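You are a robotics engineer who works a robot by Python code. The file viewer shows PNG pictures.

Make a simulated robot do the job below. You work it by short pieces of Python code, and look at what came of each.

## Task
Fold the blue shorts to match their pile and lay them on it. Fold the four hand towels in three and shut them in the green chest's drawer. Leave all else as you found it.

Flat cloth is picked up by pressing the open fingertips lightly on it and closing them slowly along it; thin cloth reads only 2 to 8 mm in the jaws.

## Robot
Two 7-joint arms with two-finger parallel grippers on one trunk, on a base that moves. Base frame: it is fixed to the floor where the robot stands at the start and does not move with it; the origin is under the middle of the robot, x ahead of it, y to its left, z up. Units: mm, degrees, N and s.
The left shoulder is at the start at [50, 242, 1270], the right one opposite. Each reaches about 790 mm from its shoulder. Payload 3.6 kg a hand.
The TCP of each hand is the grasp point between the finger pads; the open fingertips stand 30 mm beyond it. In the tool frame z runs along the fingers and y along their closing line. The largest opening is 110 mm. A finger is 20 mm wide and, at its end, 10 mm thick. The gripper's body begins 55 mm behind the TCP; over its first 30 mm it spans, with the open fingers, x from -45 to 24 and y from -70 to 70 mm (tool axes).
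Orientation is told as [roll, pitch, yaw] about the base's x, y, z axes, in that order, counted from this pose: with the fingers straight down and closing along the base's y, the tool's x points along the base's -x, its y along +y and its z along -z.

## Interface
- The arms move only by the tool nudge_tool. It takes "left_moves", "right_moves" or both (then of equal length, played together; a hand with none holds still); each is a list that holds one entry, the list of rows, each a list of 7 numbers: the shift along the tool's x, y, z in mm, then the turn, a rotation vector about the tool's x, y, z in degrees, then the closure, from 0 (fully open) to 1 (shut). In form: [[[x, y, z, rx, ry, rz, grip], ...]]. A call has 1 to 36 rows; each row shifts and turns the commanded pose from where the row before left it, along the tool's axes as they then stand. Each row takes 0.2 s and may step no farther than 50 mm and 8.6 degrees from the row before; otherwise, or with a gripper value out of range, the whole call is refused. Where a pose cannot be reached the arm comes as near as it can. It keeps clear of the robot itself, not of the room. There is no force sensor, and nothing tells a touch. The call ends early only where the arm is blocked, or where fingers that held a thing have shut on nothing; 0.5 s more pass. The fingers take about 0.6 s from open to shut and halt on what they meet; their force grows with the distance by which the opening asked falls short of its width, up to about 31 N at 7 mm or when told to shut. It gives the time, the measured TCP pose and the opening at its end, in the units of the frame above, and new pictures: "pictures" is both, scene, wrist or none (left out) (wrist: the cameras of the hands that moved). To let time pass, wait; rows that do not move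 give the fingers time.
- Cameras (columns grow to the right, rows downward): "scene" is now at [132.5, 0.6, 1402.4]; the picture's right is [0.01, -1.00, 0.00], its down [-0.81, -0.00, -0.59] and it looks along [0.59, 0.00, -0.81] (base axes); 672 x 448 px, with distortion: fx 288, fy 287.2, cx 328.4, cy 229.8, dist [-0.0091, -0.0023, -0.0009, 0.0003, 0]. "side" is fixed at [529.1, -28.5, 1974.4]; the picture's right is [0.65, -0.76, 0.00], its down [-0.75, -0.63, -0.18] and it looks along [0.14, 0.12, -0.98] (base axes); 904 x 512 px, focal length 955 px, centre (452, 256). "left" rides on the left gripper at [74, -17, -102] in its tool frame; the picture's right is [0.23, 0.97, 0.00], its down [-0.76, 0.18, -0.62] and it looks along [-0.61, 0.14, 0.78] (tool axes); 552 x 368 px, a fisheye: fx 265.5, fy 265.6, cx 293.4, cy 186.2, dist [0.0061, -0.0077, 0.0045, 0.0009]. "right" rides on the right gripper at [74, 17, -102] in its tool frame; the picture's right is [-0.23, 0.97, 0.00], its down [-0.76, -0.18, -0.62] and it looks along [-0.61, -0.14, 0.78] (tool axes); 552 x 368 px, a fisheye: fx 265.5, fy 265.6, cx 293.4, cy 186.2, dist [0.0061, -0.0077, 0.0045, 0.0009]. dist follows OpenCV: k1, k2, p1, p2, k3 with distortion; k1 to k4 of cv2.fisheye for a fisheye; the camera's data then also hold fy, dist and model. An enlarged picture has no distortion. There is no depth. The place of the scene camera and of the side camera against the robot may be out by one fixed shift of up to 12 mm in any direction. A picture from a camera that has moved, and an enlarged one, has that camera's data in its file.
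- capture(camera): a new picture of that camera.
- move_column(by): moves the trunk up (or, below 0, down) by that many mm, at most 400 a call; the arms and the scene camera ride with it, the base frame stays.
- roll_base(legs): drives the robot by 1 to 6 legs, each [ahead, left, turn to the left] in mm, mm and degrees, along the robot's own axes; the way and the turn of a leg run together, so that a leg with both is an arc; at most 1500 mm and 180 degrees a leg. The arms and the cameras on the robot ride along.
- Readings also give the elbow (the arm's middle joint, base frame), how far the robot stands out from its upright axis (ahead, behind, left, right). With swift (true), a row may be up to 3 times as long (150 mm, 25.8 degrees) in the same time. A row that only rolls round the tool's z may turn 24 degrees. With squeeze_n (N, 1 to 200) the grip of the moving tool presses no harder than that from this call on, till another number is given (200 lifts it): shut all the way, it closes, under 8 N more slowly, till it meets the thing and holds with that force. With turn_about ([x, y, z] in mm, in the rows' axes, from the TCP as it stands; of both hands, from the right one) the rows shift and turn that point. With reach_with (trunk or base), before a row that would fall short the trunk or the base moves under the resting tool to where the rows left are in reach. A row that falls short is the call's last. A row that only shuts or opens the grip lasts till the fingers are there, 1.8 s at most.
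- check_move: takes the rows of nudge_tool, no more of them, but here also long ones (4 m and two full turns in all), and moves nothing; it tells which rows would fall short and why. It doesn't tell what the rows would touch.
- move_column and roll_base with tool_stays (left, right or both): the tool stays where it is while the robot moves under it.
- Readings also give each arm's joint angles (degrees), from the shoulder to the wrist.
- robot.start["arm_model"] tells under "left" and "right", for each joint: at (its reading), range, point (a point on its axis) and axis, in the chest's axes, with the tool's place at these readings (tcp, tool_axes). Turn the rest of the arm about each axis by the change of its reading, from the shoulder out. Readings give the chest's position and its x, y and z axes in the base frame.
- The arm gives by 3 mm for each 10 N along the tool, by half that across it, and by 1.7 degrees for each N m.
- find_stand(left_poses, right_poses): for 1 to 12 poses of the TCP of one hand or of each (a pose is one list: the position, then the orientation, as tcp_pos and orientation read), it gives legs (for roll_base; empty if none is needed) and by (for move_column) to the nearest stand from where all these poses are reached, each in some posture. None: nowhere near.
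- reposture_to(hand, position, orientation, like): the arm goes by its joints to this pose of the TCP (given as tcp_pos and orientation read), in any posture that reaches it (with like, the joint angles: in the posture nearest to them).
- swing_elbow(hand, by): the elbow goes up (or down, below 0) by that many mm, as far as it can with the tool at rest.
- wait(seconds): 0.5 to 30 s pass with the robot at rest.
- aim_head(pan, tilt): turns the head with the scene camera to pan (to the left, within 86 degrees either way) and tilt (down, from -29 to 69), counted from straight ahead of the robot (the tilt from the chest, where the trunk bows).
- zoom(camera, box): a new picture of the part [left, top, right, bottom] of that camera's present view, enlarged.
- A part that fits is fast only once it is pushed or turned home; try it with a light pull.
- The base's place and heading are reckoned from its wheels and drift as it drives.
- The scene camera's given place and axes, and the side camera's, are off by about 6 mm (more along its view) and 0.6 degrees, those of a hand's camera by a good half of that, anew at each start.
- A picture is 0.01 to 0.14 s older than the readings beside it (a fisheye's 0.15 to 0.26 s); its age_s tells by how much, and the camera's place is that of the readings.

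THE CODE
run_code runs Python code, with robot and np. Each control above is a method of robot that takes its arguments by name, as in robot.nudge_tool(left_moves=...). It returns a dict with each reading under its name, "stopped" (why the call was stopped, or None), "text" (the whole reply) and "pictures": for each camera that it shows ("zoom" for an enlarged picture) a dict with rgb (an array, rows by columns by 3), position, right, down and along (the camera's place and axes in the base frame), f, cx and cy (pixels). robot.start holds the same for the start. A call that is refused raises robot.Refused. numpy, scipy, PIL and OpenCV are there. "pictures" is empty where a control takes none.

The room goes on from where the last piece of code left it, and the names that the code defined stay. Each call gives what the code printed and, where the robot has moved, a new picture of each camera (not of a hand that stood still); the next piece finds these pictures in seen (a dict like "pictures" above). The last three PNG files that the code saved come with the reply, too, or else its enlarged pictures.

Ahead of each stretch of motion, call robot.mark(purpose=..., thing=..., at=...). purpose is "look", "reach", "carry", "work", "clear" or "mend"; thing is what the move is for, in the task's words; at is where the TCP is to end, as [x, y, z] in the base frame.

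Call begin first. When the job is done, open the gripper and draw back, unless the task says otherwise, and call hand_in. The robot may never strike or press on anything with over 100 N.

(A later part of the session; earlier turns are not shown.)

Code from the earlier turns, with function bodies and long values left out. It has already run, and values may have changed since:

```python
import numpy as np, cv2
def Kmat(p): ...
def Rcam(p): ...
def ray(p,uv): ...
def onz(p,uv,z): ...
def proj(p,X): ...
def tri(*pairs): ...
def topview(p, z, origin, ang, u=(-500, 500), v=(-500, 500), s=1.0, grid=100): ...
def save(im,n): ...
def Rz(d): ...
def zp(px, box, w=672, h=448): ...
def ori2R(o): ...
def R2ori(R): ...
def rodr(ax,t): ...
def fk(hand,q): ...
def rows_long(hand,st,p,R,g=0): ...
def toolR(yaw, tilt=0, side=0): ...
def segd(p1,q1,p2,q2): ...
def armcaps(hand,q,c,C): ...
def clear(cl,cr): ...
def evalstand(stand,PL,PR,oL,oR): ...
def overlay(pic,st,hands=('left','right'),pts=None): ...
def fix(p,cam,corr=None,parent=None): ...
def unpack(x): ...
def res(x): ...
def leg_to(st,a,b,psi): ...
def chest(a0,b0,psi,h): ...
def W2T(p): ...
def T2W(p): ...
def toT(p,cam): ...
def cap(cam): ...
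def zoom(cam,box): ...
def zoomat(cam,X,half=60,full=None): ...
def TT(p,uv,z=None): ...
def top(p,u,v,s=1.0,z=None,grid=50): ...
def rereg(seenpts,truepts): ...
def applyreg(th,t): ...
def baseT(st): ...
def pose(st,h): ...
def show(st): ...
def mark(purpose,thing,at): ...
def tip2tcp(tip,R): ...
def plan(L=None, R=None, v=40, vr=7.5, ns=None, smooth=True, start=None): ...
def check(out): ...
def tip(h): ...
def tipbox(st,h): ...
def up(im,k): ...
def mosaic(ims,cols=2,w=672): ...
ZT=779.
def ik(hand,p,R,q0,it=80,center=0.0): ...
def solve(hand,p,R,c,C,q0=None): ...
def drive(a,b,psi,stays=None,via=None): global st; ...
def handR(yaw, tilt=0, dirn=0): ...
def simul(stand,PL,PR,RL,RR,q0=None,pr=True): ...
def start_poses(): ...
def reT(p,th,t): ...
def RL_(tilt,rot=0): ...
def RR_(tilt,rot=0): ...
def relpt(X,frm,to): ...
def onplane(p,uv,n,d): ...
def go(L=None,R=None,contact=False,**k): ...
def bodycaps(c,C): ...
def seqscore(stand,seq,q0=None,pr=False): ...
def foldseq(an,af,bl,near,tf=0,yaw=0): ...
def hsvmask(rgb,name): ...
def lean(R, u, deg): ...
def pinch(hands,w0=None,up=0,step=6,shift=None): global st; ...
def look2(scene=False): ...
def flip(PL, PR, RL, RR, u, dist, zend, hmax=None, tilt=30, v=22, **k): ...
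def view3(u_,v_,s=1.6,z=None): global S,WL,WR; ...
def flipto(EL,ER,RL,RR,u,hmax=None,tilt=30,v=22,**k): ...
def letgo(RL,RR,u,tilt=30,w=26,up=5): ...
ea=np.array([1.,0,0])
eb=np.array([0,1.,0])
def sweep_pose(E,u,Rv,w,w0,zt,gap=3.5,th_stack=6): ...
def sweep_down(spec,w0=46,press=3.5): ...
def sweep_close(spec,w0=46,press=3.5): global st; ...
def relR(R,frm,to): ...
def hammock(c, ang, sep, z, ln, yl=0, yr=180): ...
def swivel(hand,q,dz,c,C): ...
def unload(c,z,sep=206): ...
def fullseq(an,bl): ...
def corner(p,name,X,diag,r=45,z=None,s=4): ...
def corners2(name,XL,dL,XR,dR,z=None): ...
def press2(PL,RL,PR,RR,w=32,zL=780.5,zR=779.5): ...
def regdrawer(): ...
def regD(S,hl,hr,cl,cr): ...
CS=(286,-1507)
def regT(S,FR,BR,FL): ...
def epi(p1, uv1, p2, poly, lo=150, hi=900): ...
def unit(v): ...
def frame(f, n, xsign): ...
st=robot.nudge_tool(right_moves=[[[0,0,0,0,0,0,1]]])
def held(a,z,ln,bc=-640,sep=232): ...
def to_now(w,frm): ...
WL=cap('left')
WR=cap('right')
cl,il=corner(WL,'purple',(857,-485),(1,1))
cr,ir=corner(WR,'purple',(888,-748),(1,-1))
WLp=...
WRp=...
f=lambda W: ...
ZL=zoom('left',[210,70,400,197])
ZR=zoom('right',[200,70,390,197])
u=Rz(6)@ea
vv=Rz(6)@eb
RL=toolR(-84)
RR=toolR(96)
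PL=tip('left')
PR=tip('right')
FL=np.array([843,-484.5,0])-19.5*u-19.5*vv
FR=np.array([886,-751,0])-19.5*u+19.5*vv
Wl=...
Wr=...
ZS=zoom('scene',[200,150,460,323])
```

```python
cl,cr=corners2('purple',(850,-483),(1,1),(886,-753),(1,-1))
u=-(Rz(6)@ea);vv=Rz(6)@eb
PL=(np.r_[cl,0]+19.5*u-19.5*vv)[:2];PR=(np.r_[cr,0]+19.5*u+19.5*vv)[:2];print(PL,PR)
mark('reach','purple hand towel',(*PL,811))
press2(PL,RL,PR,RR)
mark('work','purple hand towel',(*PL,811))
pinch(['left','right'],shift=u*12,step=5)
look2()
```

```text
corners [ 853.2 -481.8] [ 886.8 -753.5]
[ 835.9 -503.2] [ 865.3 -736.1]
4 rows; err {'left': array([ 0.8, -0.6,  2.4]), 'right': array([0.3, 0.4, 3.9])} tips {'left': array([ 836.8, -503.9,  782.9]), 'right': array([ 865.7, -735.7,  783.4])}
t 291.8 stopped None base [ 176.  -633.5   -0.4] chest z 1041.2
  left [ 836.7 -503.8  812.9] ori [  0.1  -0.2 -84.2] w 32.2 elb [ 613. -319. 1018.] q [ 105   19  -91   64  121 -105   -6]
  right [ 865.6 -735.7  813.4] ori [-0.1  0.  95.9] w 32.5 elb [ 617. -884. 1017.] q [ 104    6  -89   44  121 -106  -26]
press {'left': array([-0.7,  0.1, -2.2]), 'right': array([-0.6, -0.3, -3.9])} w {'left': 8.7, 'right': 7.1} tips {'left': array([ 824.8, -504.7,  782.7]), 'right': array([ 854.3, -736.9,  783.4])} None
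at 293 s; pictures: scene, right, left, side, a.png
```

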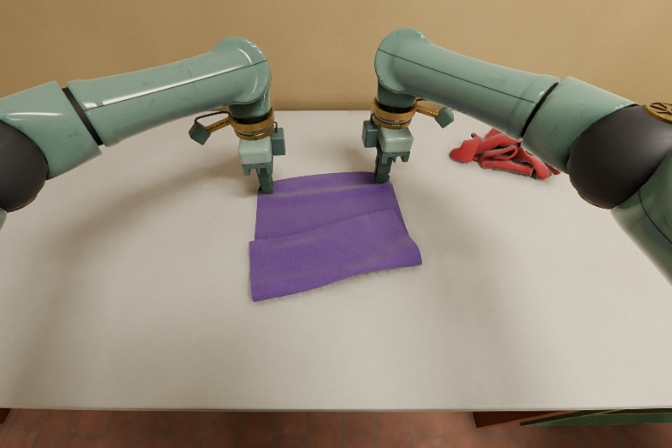

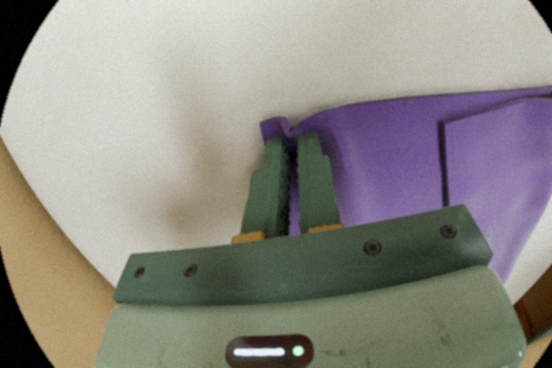

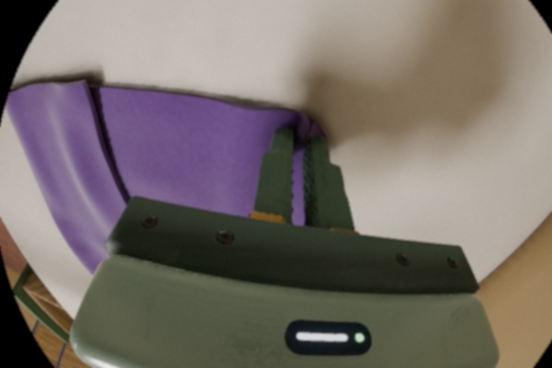

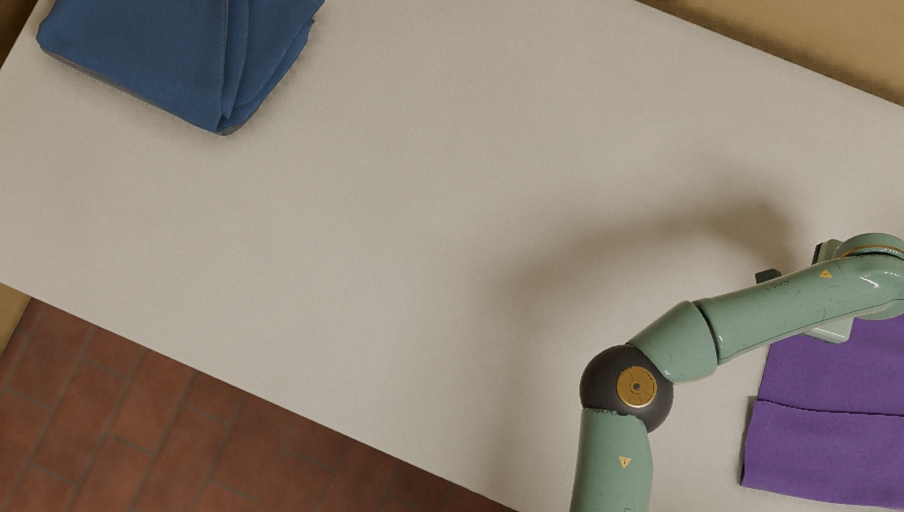

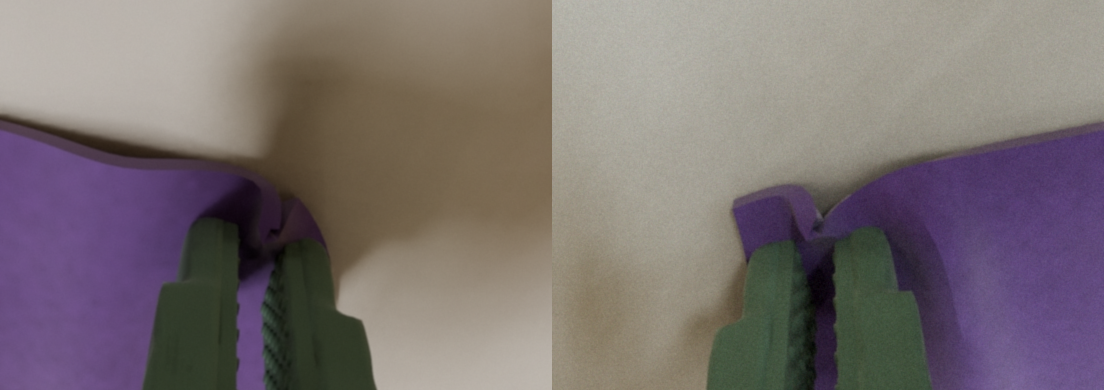

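```python
view3((540,940),(-830,-430),1.5,z=ZT+6)
ZS=zoom('scene',[200,150,460,323]);save(ZS['rgb'],'b.png')
```

```text
at 293 s; pictures: a.png, b.png
```

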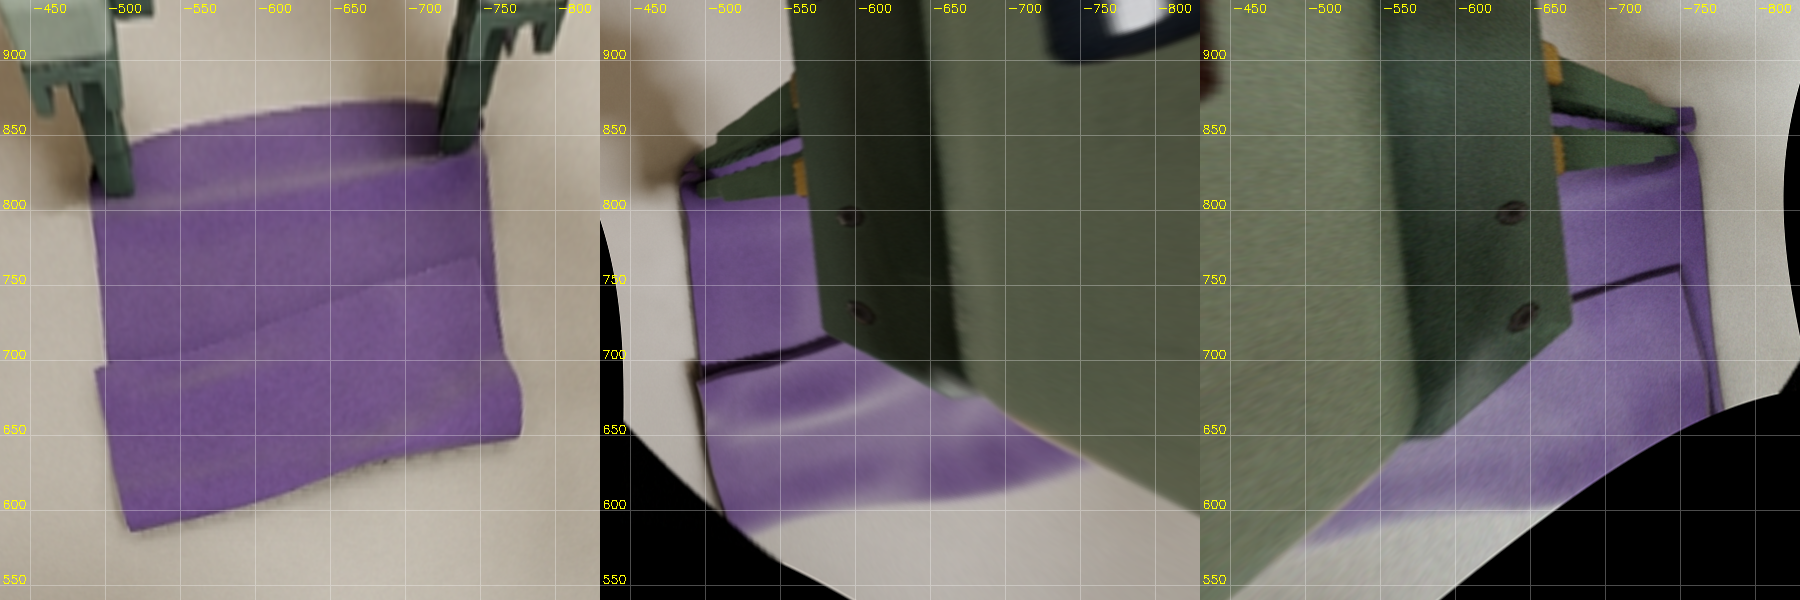

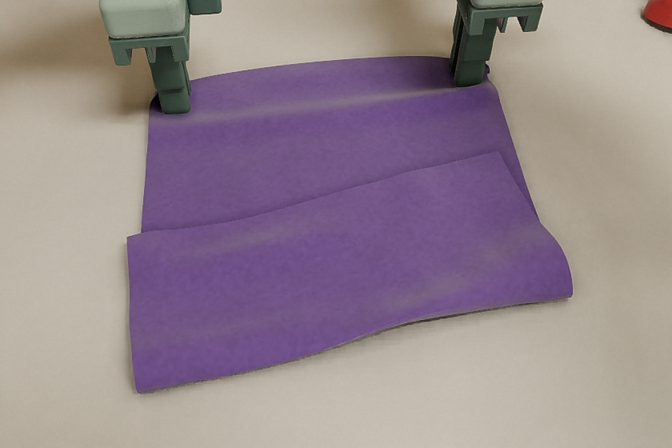

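```python
u=-(Rz(8)@ea);RL=toolR(-81);RR=toolR(99)
EL=np.array([627,-532,806.]);ER=np.array([688,-757,806.])
B=baseT(st)
print(seqscore((B[0],B[1],B[2],-230),[(EL,lean(RL,-u,22),ER,lean(RR,-u,22)),(EL+u*42+[0,0,8],lean(RL,-u,14),ER+u*42+[0,0,8],lean(RR,-u,14))],pr=True))
mark('work','purple hand towel',EL+[0,0,28])
flipto(EL,ER,RL,RR,u,tilt=22)
view3((540,940),(-830,-430),1.5,z=ZT+10)
ZS=zoom('scene',[200,150,460,323]);save(ZS['rgb'],'b.png')
```

```text
0 133 101 [ 116   30 -104  135  101 -105   60] [109  39 -97 126  95 -97  20] [ 590. -264. 1072.] [  561. -1053.  1038.]
0 133 80 [ 118   29 -102  137  111 -103   60] [112  40 -97 129 107 -99  22] [ 589. -267. 1083.] [  558. -1056.  1054.]
(0, 133, 80, 7, 1038)
14 rows; err {'left': array([ 1. , -0.6,  1.2]), 'right': array([-0.1,  0.1,  2. ])} tips {'left': array([ 627.8, -532.6,  807.1]), 'right': array([ 687.7, -756.9,  807.9])}
t 296.5 stopped None base [ 176.  -633.5   -0.4] chest z 1039.5
  left [ 616.9 -534.2  835. ] ori [ 21.6  -0.1 -81.2] w 8.4 elb [ 594. -266. 1074.] q [ 117   30 -104  135  103 -105   60]
  right [ 676.8 -758.5  835.8] ori [-21.6   0.4  99.1] w 7.1 elb [  563. -1053.  1041.] q [110  39 -97 127  96 -97  20]
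at 297 s; pictures: scene, right, left, side, a.png, b.png
```

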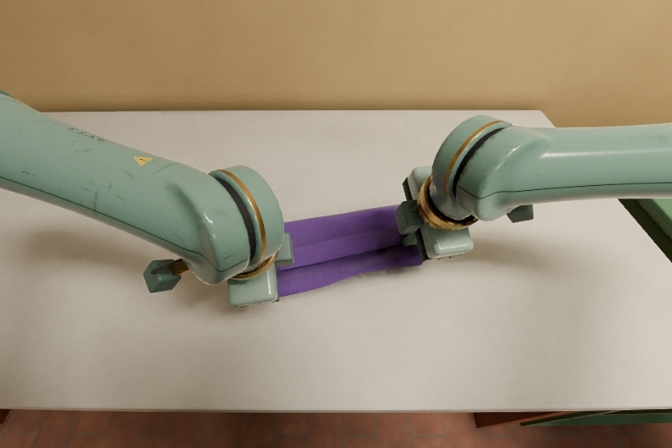

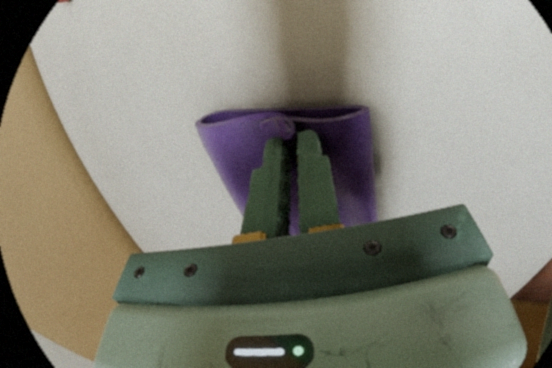

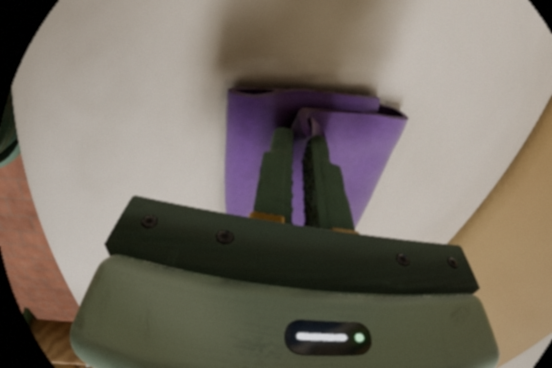

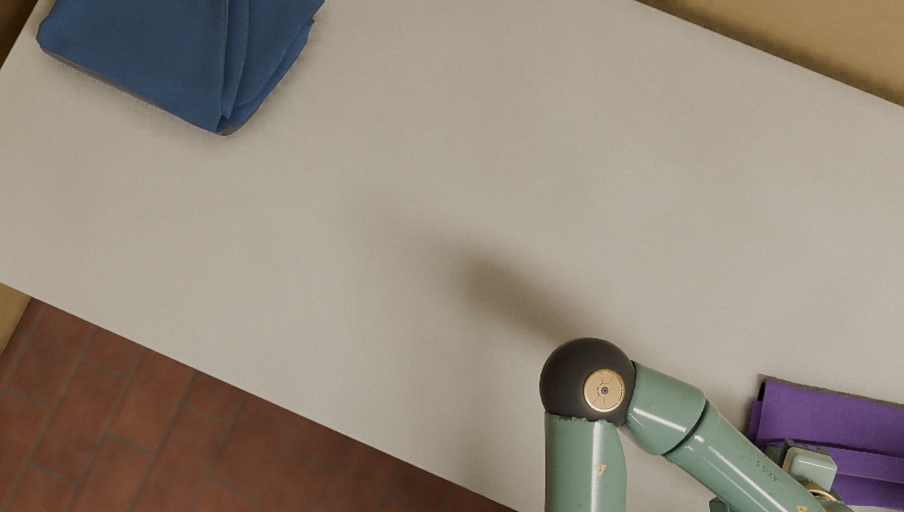

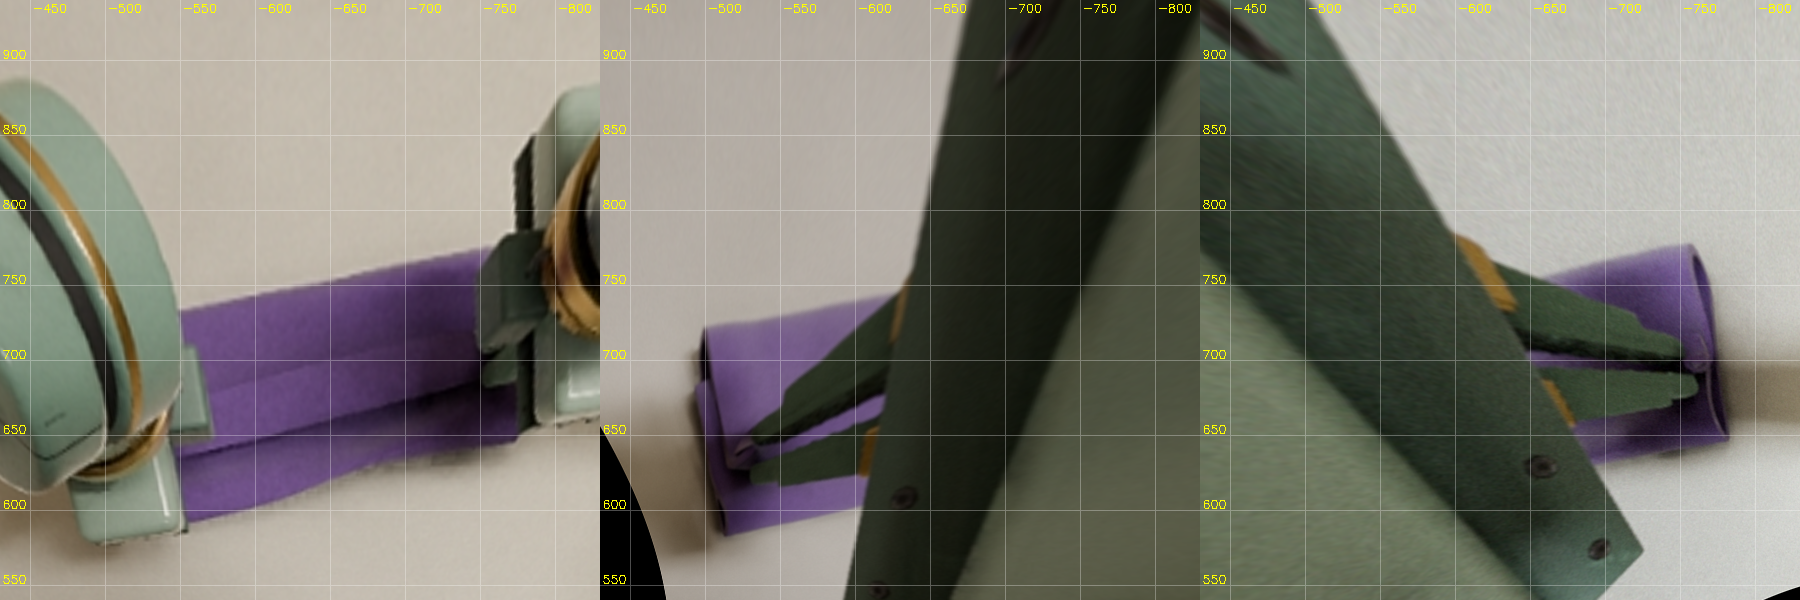

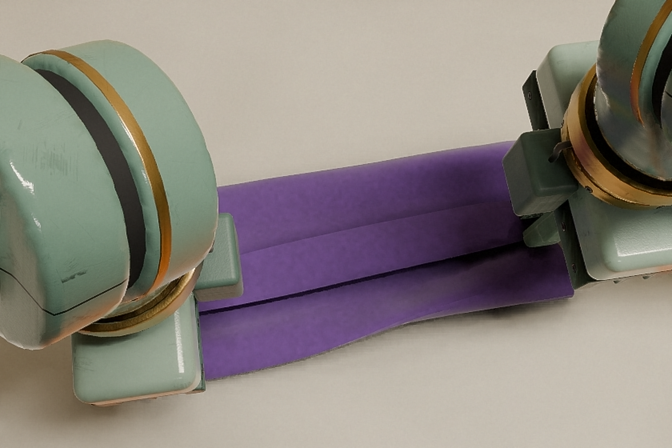

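```python
ang=102.0;e=Rz(ang)@ea
spec={'left':((652,-503),-e,toolR(ang-90),781.5),'right':((712,-772),e,toolR(ang+90),780.5)}
PL=tip('left');PR=tip('right')
W={'left':[(PL+u*12+[0,0,1],lean(RL,-u,20),26),(PL+u*48+[0,0,6],lean(RL,-u,12),30)],
   'right':[(PR+u*8+[0,0,1],lean(RR,-u,20),26),(PR+u*44+[0,0,6],lean(RR,-u,12),30)]}
for h,R_,yw in (('left',RL,-81),('right',RR,99)):
    E,u_,Rv,zt=spec[h];c,R=sweep_pose(E,u_,Rv,46,46,zt);c[2]=832
    P=W[h][-1][0]
    W[h]+=[(P+u*4+[0,0,34]+(c-P)*[0.1,0.1,0],toolR(yw+25),40),(c,R,46)]
B=baseT(st);print(seqscore((B[0],B[1],B[2],-230),[(l[0],l[1],r[0],r[1]) for l,r in zip(W['left'],W['right'])],pr=True))
mark('clear','purple hand towel',W['left'][-1][0]+[0,0,30])
go(L=W['left'],R=W['right'],v=[6,13,22,22],ns=[2,0,0,0])
view3((540,860),(-830,-430),1.5,z=ZT+10)
ZS=zoom('scene',[200,150,460,323]);save(ZS['rgb'],'b.png')
```

```text
0 133 94 [ 117   30 -104  136  104 -105   60] [110  39 -97 127  98 -97  20] [ 590. -266. 1076.] [  561. -1053.  1045.]
0 133 81 [ 118   29 -101  137  112 -102   59] [113  40 -98 128 109 -99  21] [ 589. -266. 1081.] [  559. -1055.  1058.]
0 133 81 [ 123   33 -100  128  129  -97   68] [ 117   37  -94  117  131 -106  -11] [ 577. -251. 1106.] [  566. -1041.  1075.]
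0 52 81 [ 126   37 -109  118  124  -83  114] [  99   34  -77  102  127 -116  -86] [ 563. -230. 1112.] [  575. -1027.  1004.]
(0, 52, 81, 7, 1004)
19 rows; err {'left': array([-0.2, -0.3, -0.6]), 'right': array([ 0.9,  0. , -0.6])} tips {'left': array([ 656. , -522.4,  831.4]), 'right': array([ 708.7, -752.9,  831.4])}
t 300.8 stopped None base [ 176.  -633.5   -0.4] chest z 1039.3
  left [ 655.2 -519.3  861.2] ori [-6.2 -0.3 12.2] w 46.5 elb [ 565. -230. 1115.] q [ 128   37 -110  119  124  -83  115]
  right [ 709.5 -756.   861.2] ori [  -6.3   -0.3 -167.9] w 45.9 elb [  577. -1027.  1001.] q [ 100   34  -76  103  128 -117  -85]
at 301 s; pictures: scene, right, left, side, a.png, b.png
```

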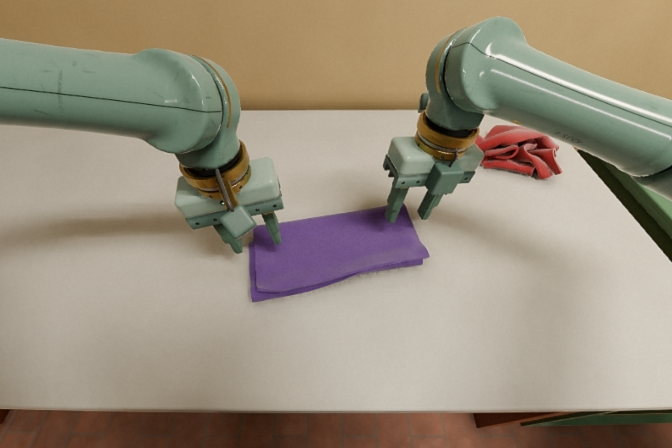

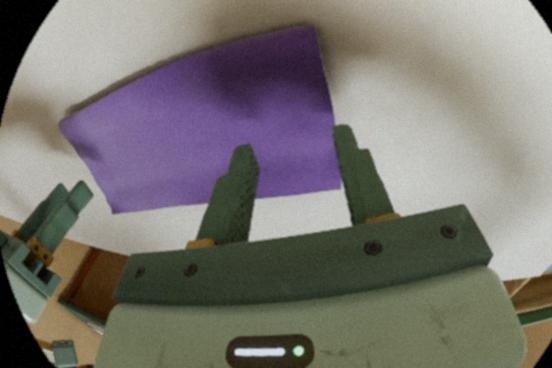

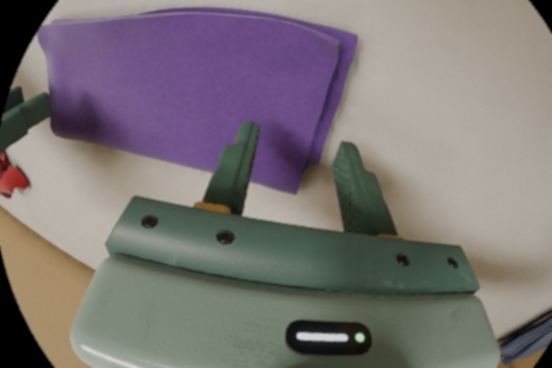

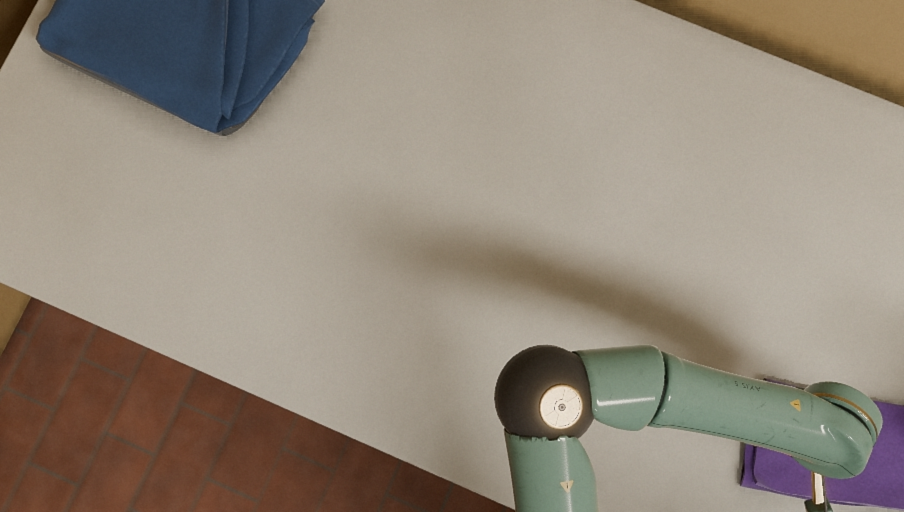

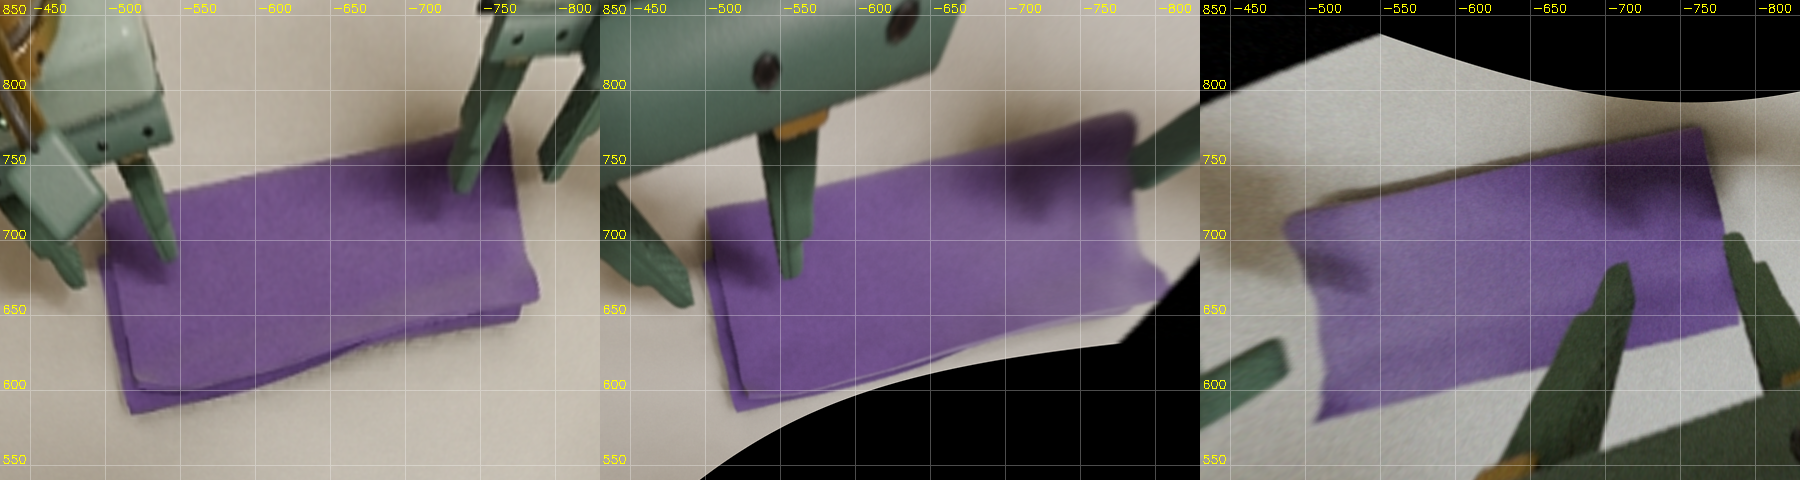

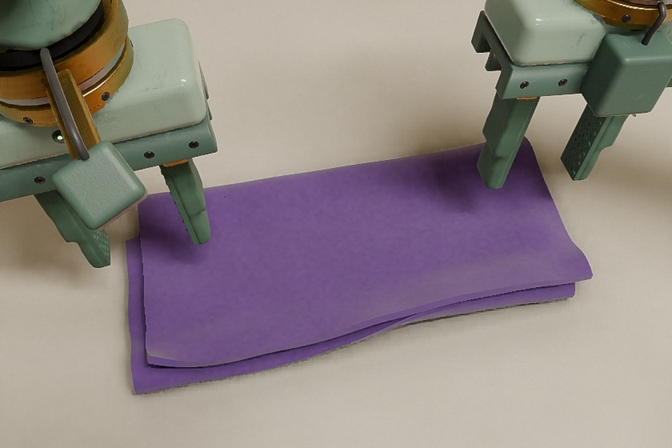

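```python
spec={'left':((652,-503),-e,toolR(ang-90),781.5),'right':((710,-779),e,toolR(ang+90),780.5)}
mark('reach','purple hand towel',(656,-524,815))
sweep_down(spec,w0=48)
mark('work','purple hand towel',(660,-540,815))
sweep_close(spec,w0=48)
look2(True)
```

```text
5 rows; err {'left': array([-0.3, -0.1,  5.3]), 'right': array([-0.4, -0.4,  3.9])} tips {'left': array([ 656.1, -523.4,  786.6]), 'right': array([ 705.4, -759. ,  784.2])}
t 302.3 stopped None base [ 176.  -633.6   -0.5] chest z 1039.8
  left [ 655.3 -520.1  816.4] ori [-6.5 -0.2 12.3] w 46.2 elb [ 574. -232. 1087.] q [ 122   36 -112  118  116  -79  115]
  right [ 705.9 -762.4  814. ] ori [  -6.5    0.4 -168. ] w 49.0 elb [  567. -1033.   967.] q [  92   35  -76  104  120 -113  -88]
8 rows; err {'left': array([-0.5,  1.2,  5.8]), 'right': array([-0.8, -0.7,  5.7])} tips {'left': array([ 659.5, -539.6,  786.8]), 'right': array([ 701.3, -741.9,  785.7])}
t 304.3 stopped None base [ 176.  -633.5   -0.4] chest z 1039.6
  left [ 658.2 -533.   816. ] ori [-13.    0.1  12. ] w 9.6 elb [ 571. -222. 1072.] q [ 118   38 -109  119  112  -74  112]
  right [ 702.6 -748.5  814.9] ori [ -12.9    0.2 -168.3] w 13.0 elb [  563. -1035.   956.] q [  89   35  -72  104  120 -109  -91]
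at 304 s; pictures: scene, right, left, side, a.png
```

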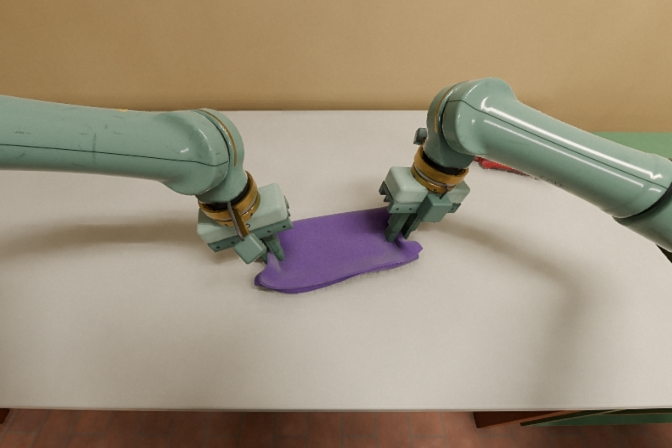

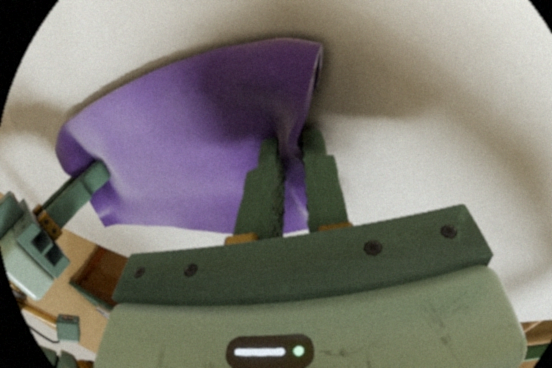

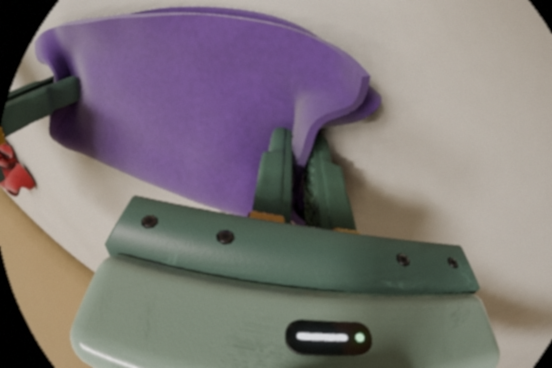

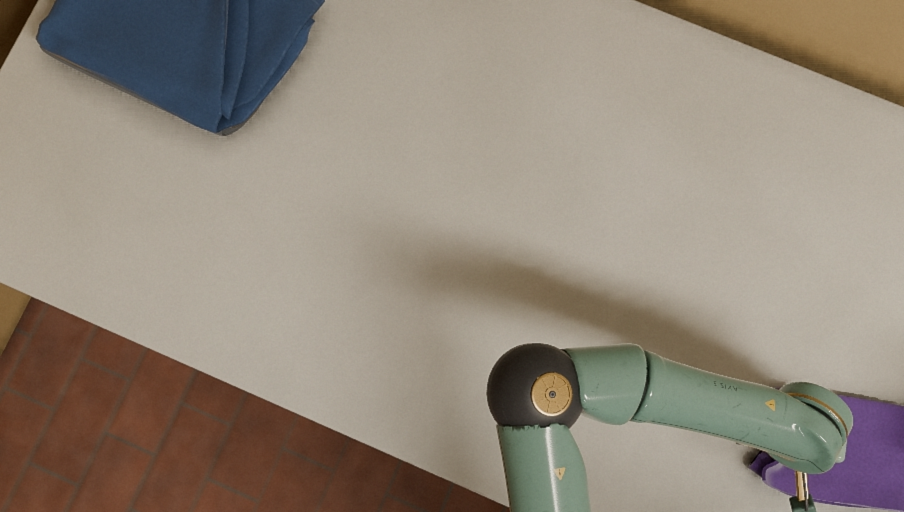

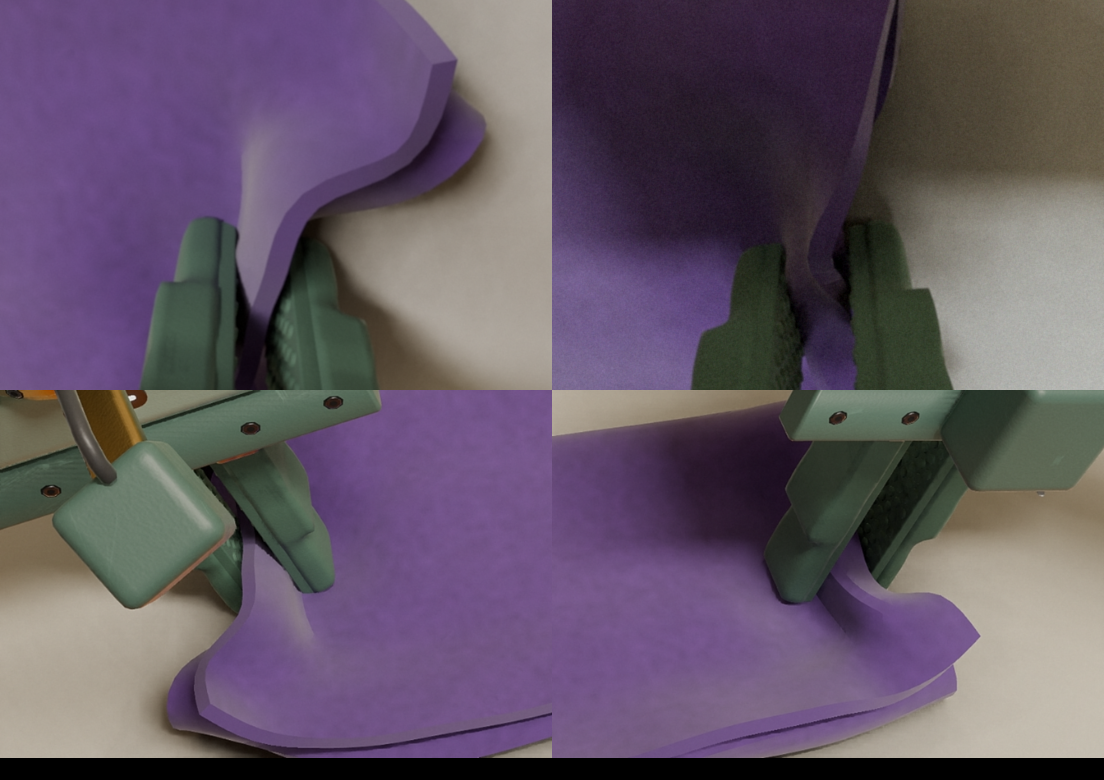

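```python
c0=(tip('left')+tip('right'))/2
H=[hammock(c0,101.5,206,815,18),hammock((672,-641),96,204,855,26),hammock((660,-641),90,204,890,30)]
B=baseT(st);print(seqscore((B[0],B[1],B[2],-230),[(l[0],l[1],r[0],r[1]) for l,r in H],pr=True))
mark('carry','purple hand towel',(660,-525,916))
go(L=[(*l,0) for l,r in H],R=[(*r,0) for l,r in H],v=[12,18,18])
look2(True)
ZS=zoom('scene',[200,130,460,303]);save(ZS['rgb'],'b.png')
```

```text
0 71 180 [ 119   43 -106  120  114  -72  108] [  90   37  -69  103  124 -108  -94] [ 553. -205. 1078.] [  557. -1044.   966.]
0 71 175 [ 119   48 -100  120  121  -70   95] [  90   43  -64  110  128 -102  -90] [ 533. -180. 1076.] [  540. -1071.   973.]
0 71 175 [120  50 -96 118 131 -72  85] [ 91  48 -62 118 129 -98 -82] [ 525. -173. 1080.] [  525. -1091.   986.]
(0, 71, 175, 24, 966)
9 rows; err {'left': array([0.5, 0.1, 0.7]), 'right': array([0.5, 0.1, 0.8])} tips {'left': array([ 660.3, -538.9,  890.7]), 'right': array([ 660.3, -743. ,  890.7])}
t 306.7 stopped None base [ 176.  -633.5   -0.4] chest z 1039.5
  left [ 660.5 -523.9  916.7] ori [-30.    0.4  -0.3] w 7.8 elb [ 529. -171. 1077.] q [120  50 -95 119 132 -74  86]
  right [ 660.5 -757.9  916.8] ori [ -29.7   -0.2 -179.8] w 12.4 elb [  528. -1090.   987.] q [ 93  48 -62 118 130 -99 -82]
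at 307 s; pictures: scene, right, left, side, a.png, b.png
```

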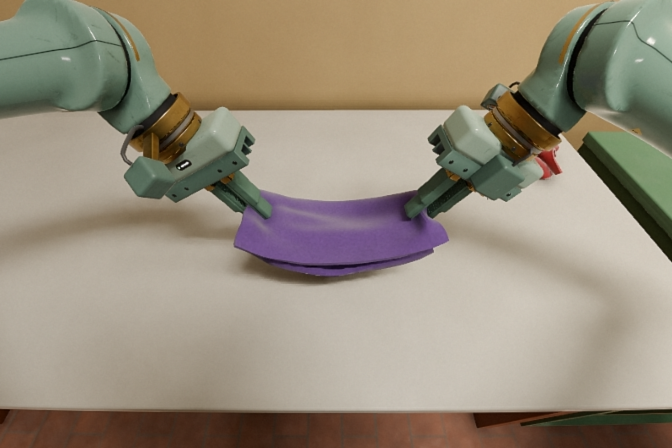

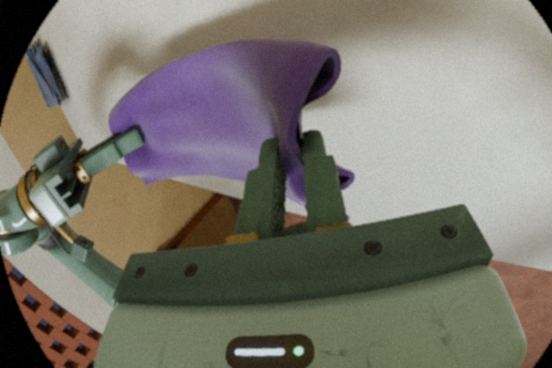

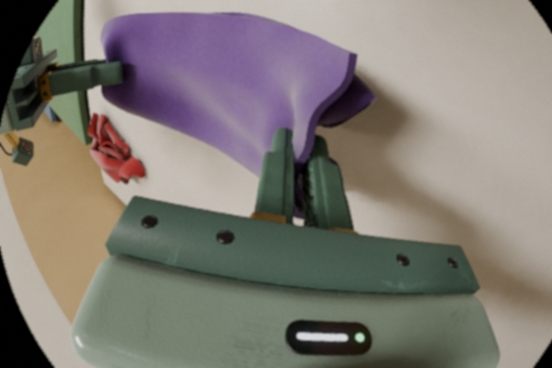

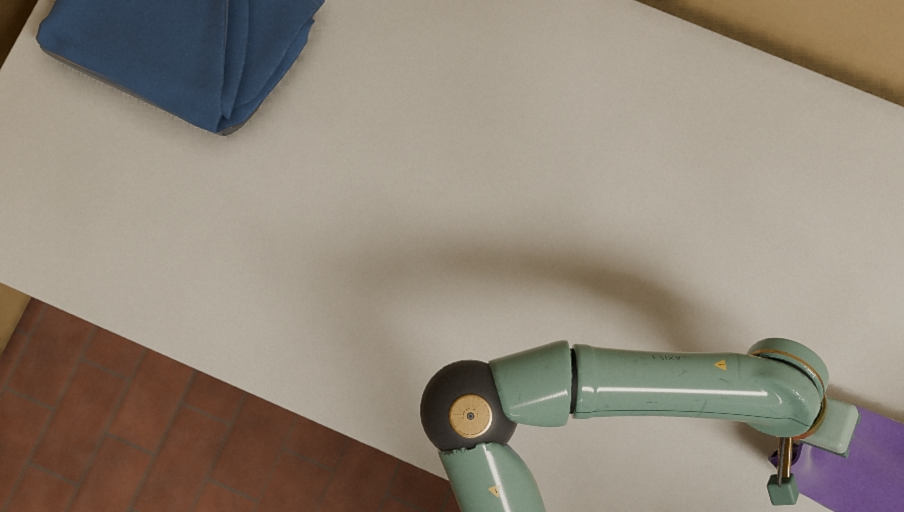

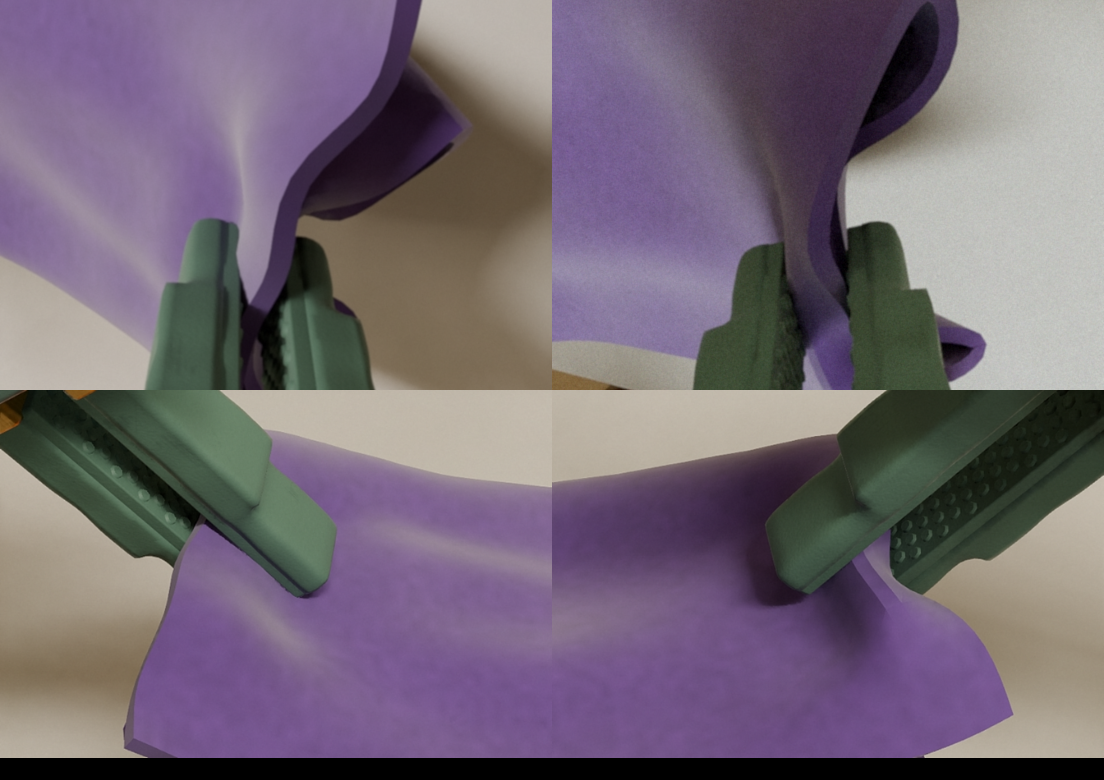

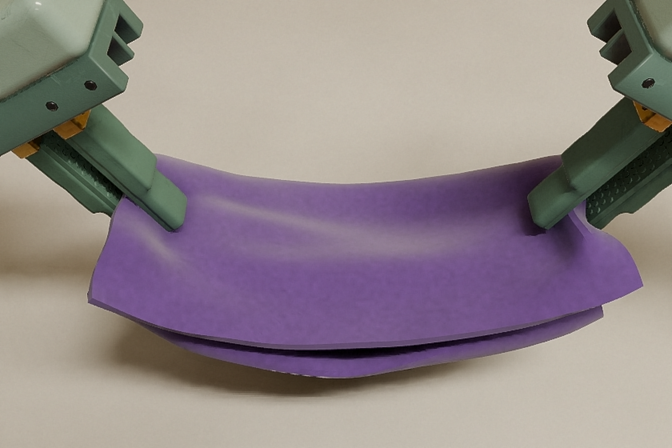

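```python
l1=leg_to(st,-175,-1070,0.3);print(l1)
mark('carry','purple hand towel',(310,-1410,916))
st=robot.roll_base(legs=[l1,[0,-455,0]]);show(st)
S=cap('scene');save(up(S['rgb'],2),'s.png')
```

```text
[-350.5812755626225, -436.8590069371846, 0.7204342457803812]
t 312.9 stopped None base [ -172.1 -1526.4     0.1] chest z 1039.7
  left [  309.3 -1412.3   916.5] ori [-29.9   0.    0.5] w 7.8 elb [  172. -1062.  1077.] q [120  51 -95 119 131 -73  86]
  right [  312.5 -1646.3   916.5] ori [ -29.6   -0.2 -179. ] w 12.4 elb [  184. -1981.   986.] q [ 93  48 -62 118 130 -99 -82]
at 313 s; pictures: scene, right, left, side, s.png
```

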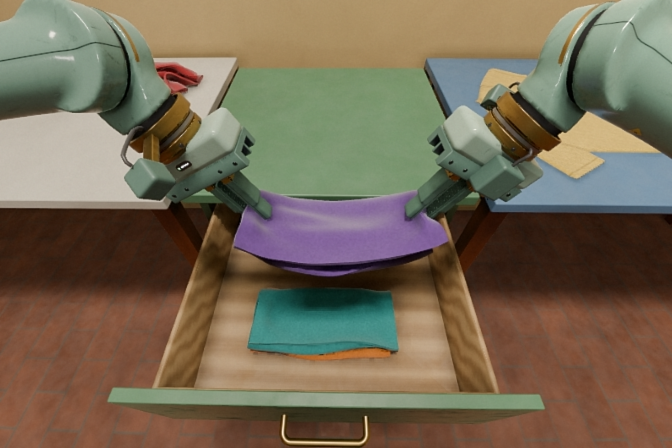

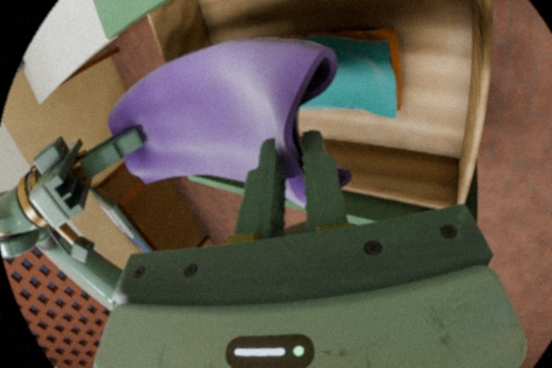

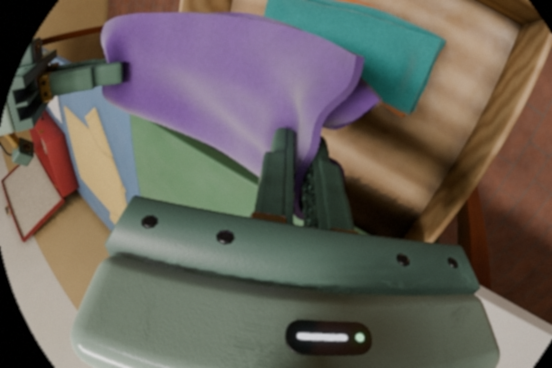

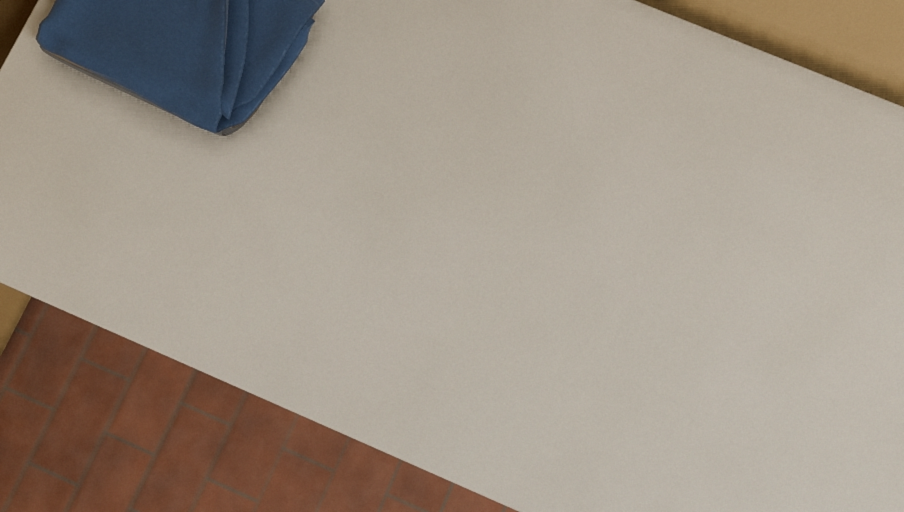

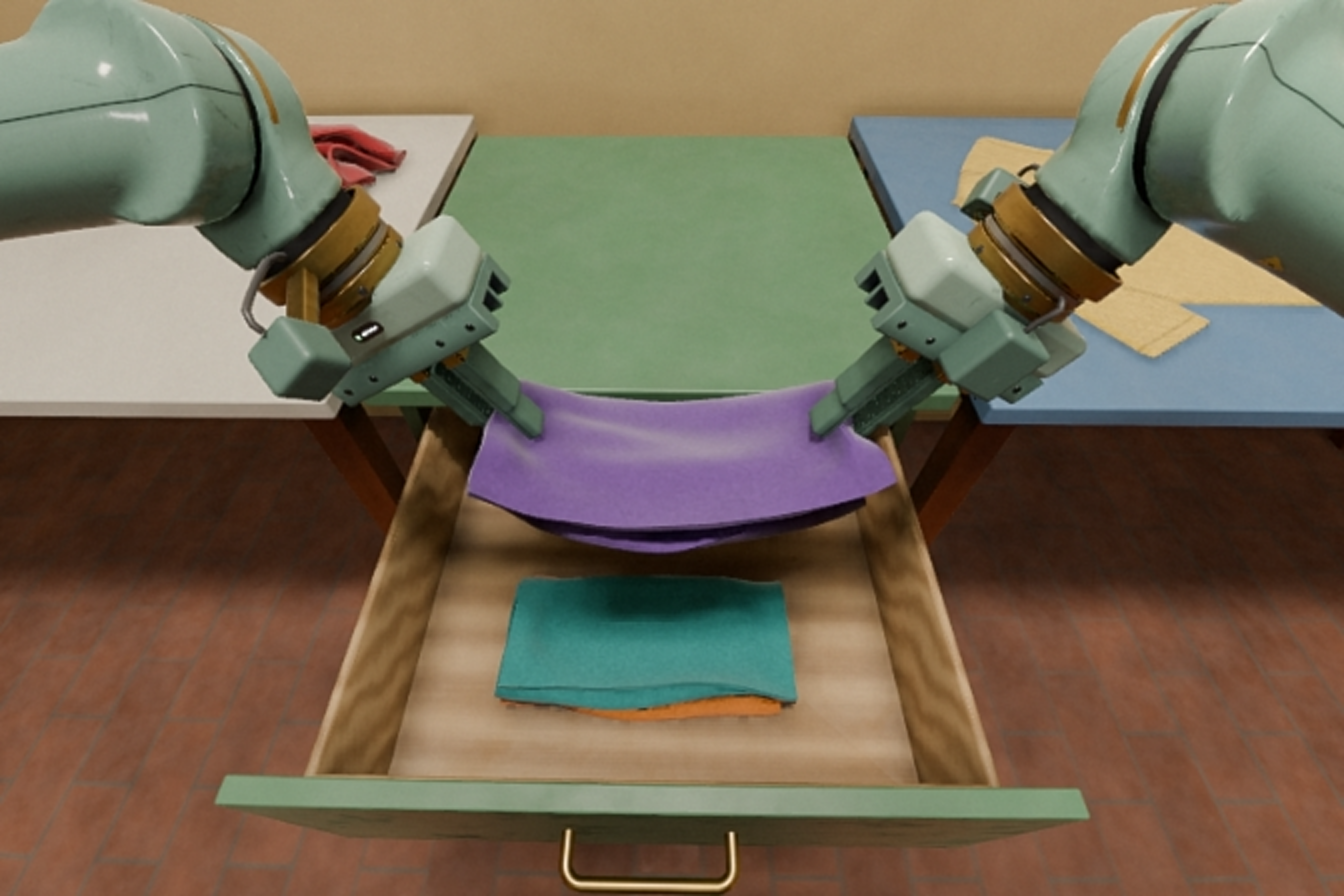

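```python
regD(S,(283,442.5),(366,443.3),(108,401.5),(543.5,408.5))
S=cap('scene');show(st)
P=TT(S,[(259.5,290),(390,292),(397.5,349),(248,345.5)],630);print(P,P.mean(0),CS)
save(top(S,(150,420),(-1720,-1300),2,z=630),'t.png')
B=baseT(st)
H=[hammock(CS,90,204,z,ln) for z,ln in ((810,18),(710,10),(645,8))]
print(seqscore((B[0],B[1],B[2],-230),[(l[0],l[1],r[0],r[1]) for l,r in H],pr=True))
```

```text
[[   71.7 -1453.9   670.5]
 [   72.1 -1572.1   670.5]] [[  107.1 -1244.2   768. ]
 [  105.6 -1782.3   768. ]]
th 0.160379770053655
t 312.9 stopped None base [ -152.9 -1523.6     0.2] chest z 1039.7
  left [  328.1 -1408.1   916.5] ori [-29.9   0.    0.6] w 7.8 elb [  190. -1058.  1077.] q [120  51 -95 119 131 -73  86]
  right [  331.9 -1642.1   916.5] ori [ -29.6   -0.2 -178.9] w 12.4 elb [  205. -1977.   986.] q [ 93  48 -62 118 130 -99 -82]
[[  347.7 -1368.6   630. ]
 [  347.  -1639.4   630. ]
 [  233.2 -1639.8   630. ]
 [  235.5 -1365.2   630. ]] [  290.9 -1503.3   630. ] (286, -1507)
0 69 151 [ 117   49 -104  128  115  -74   97] [  89   42  -73  127  115 -101  -67] [  199. -1065.  1067.] [  217. -1953.   966.]
0 34 151 [ 107   40 -112  122   99  -72  104] [  80   37  -81  120  100 -101  -67] [  229. -1100.  1024.] [  216. -1928.   918.]
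0 26 151 [  99   36 -115  116   89  -69  104] [ 73  34 -83 114  90 -98 -72] [  236. -1117.   985.] [  203. -1916.   882.]
(0, 26, 151, 16, 882)
at 313 s; pictures: t.png
```

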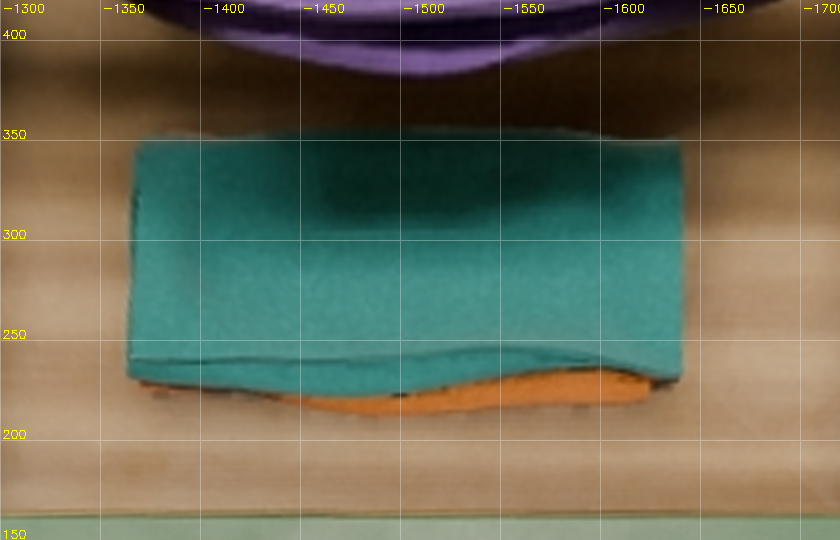

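```python
CS=(288,-1504)
H=[hammock(CS,90,204,z,ln) for z,ln in ((815,20),(715,12))]
mark('carry','purple hand towel',(288,-1397,670))
go(L=[(*l,0) for l,r in H],R=[(*r,0) for l,r in H],v=[24,22])
ZS=zoom('scene',[200,230,460,403]);WL=cap('left');WR=cap('right');save(mosaic([ZS['rgb'],WL['rgb'],WR['rgb']]),'b.png')
```

```text
9 rows; err {'left': array([-0.3, -0.9,  0.4]), 'right': array([-0.4, -0.1, -0. ])} tips {'left': array([  287.6, -1403.1,   715.4]), 'right': array([  287.6, -1606. ,   715. ])}
t 315.2 stopped None base [ -152.9 -1523.6     0.2] chest z 1039.5
  left [  287.7 -1396.6   744.7] ori [-12.4   0.2  -0.2] w 6.8 elb [  221. -1088.  1017.] q [ 106   43 -109  123  100  -72  101]
  right [  287.6 -1612.3   744.3] ori [ -12.2    0.1 -180. ] w 12.1 elb [  216. -1933.   916.] q [  80   38  -80  122  100 -100  -68]
at 315 s; pictures: scene, right, left, side, b.png
```

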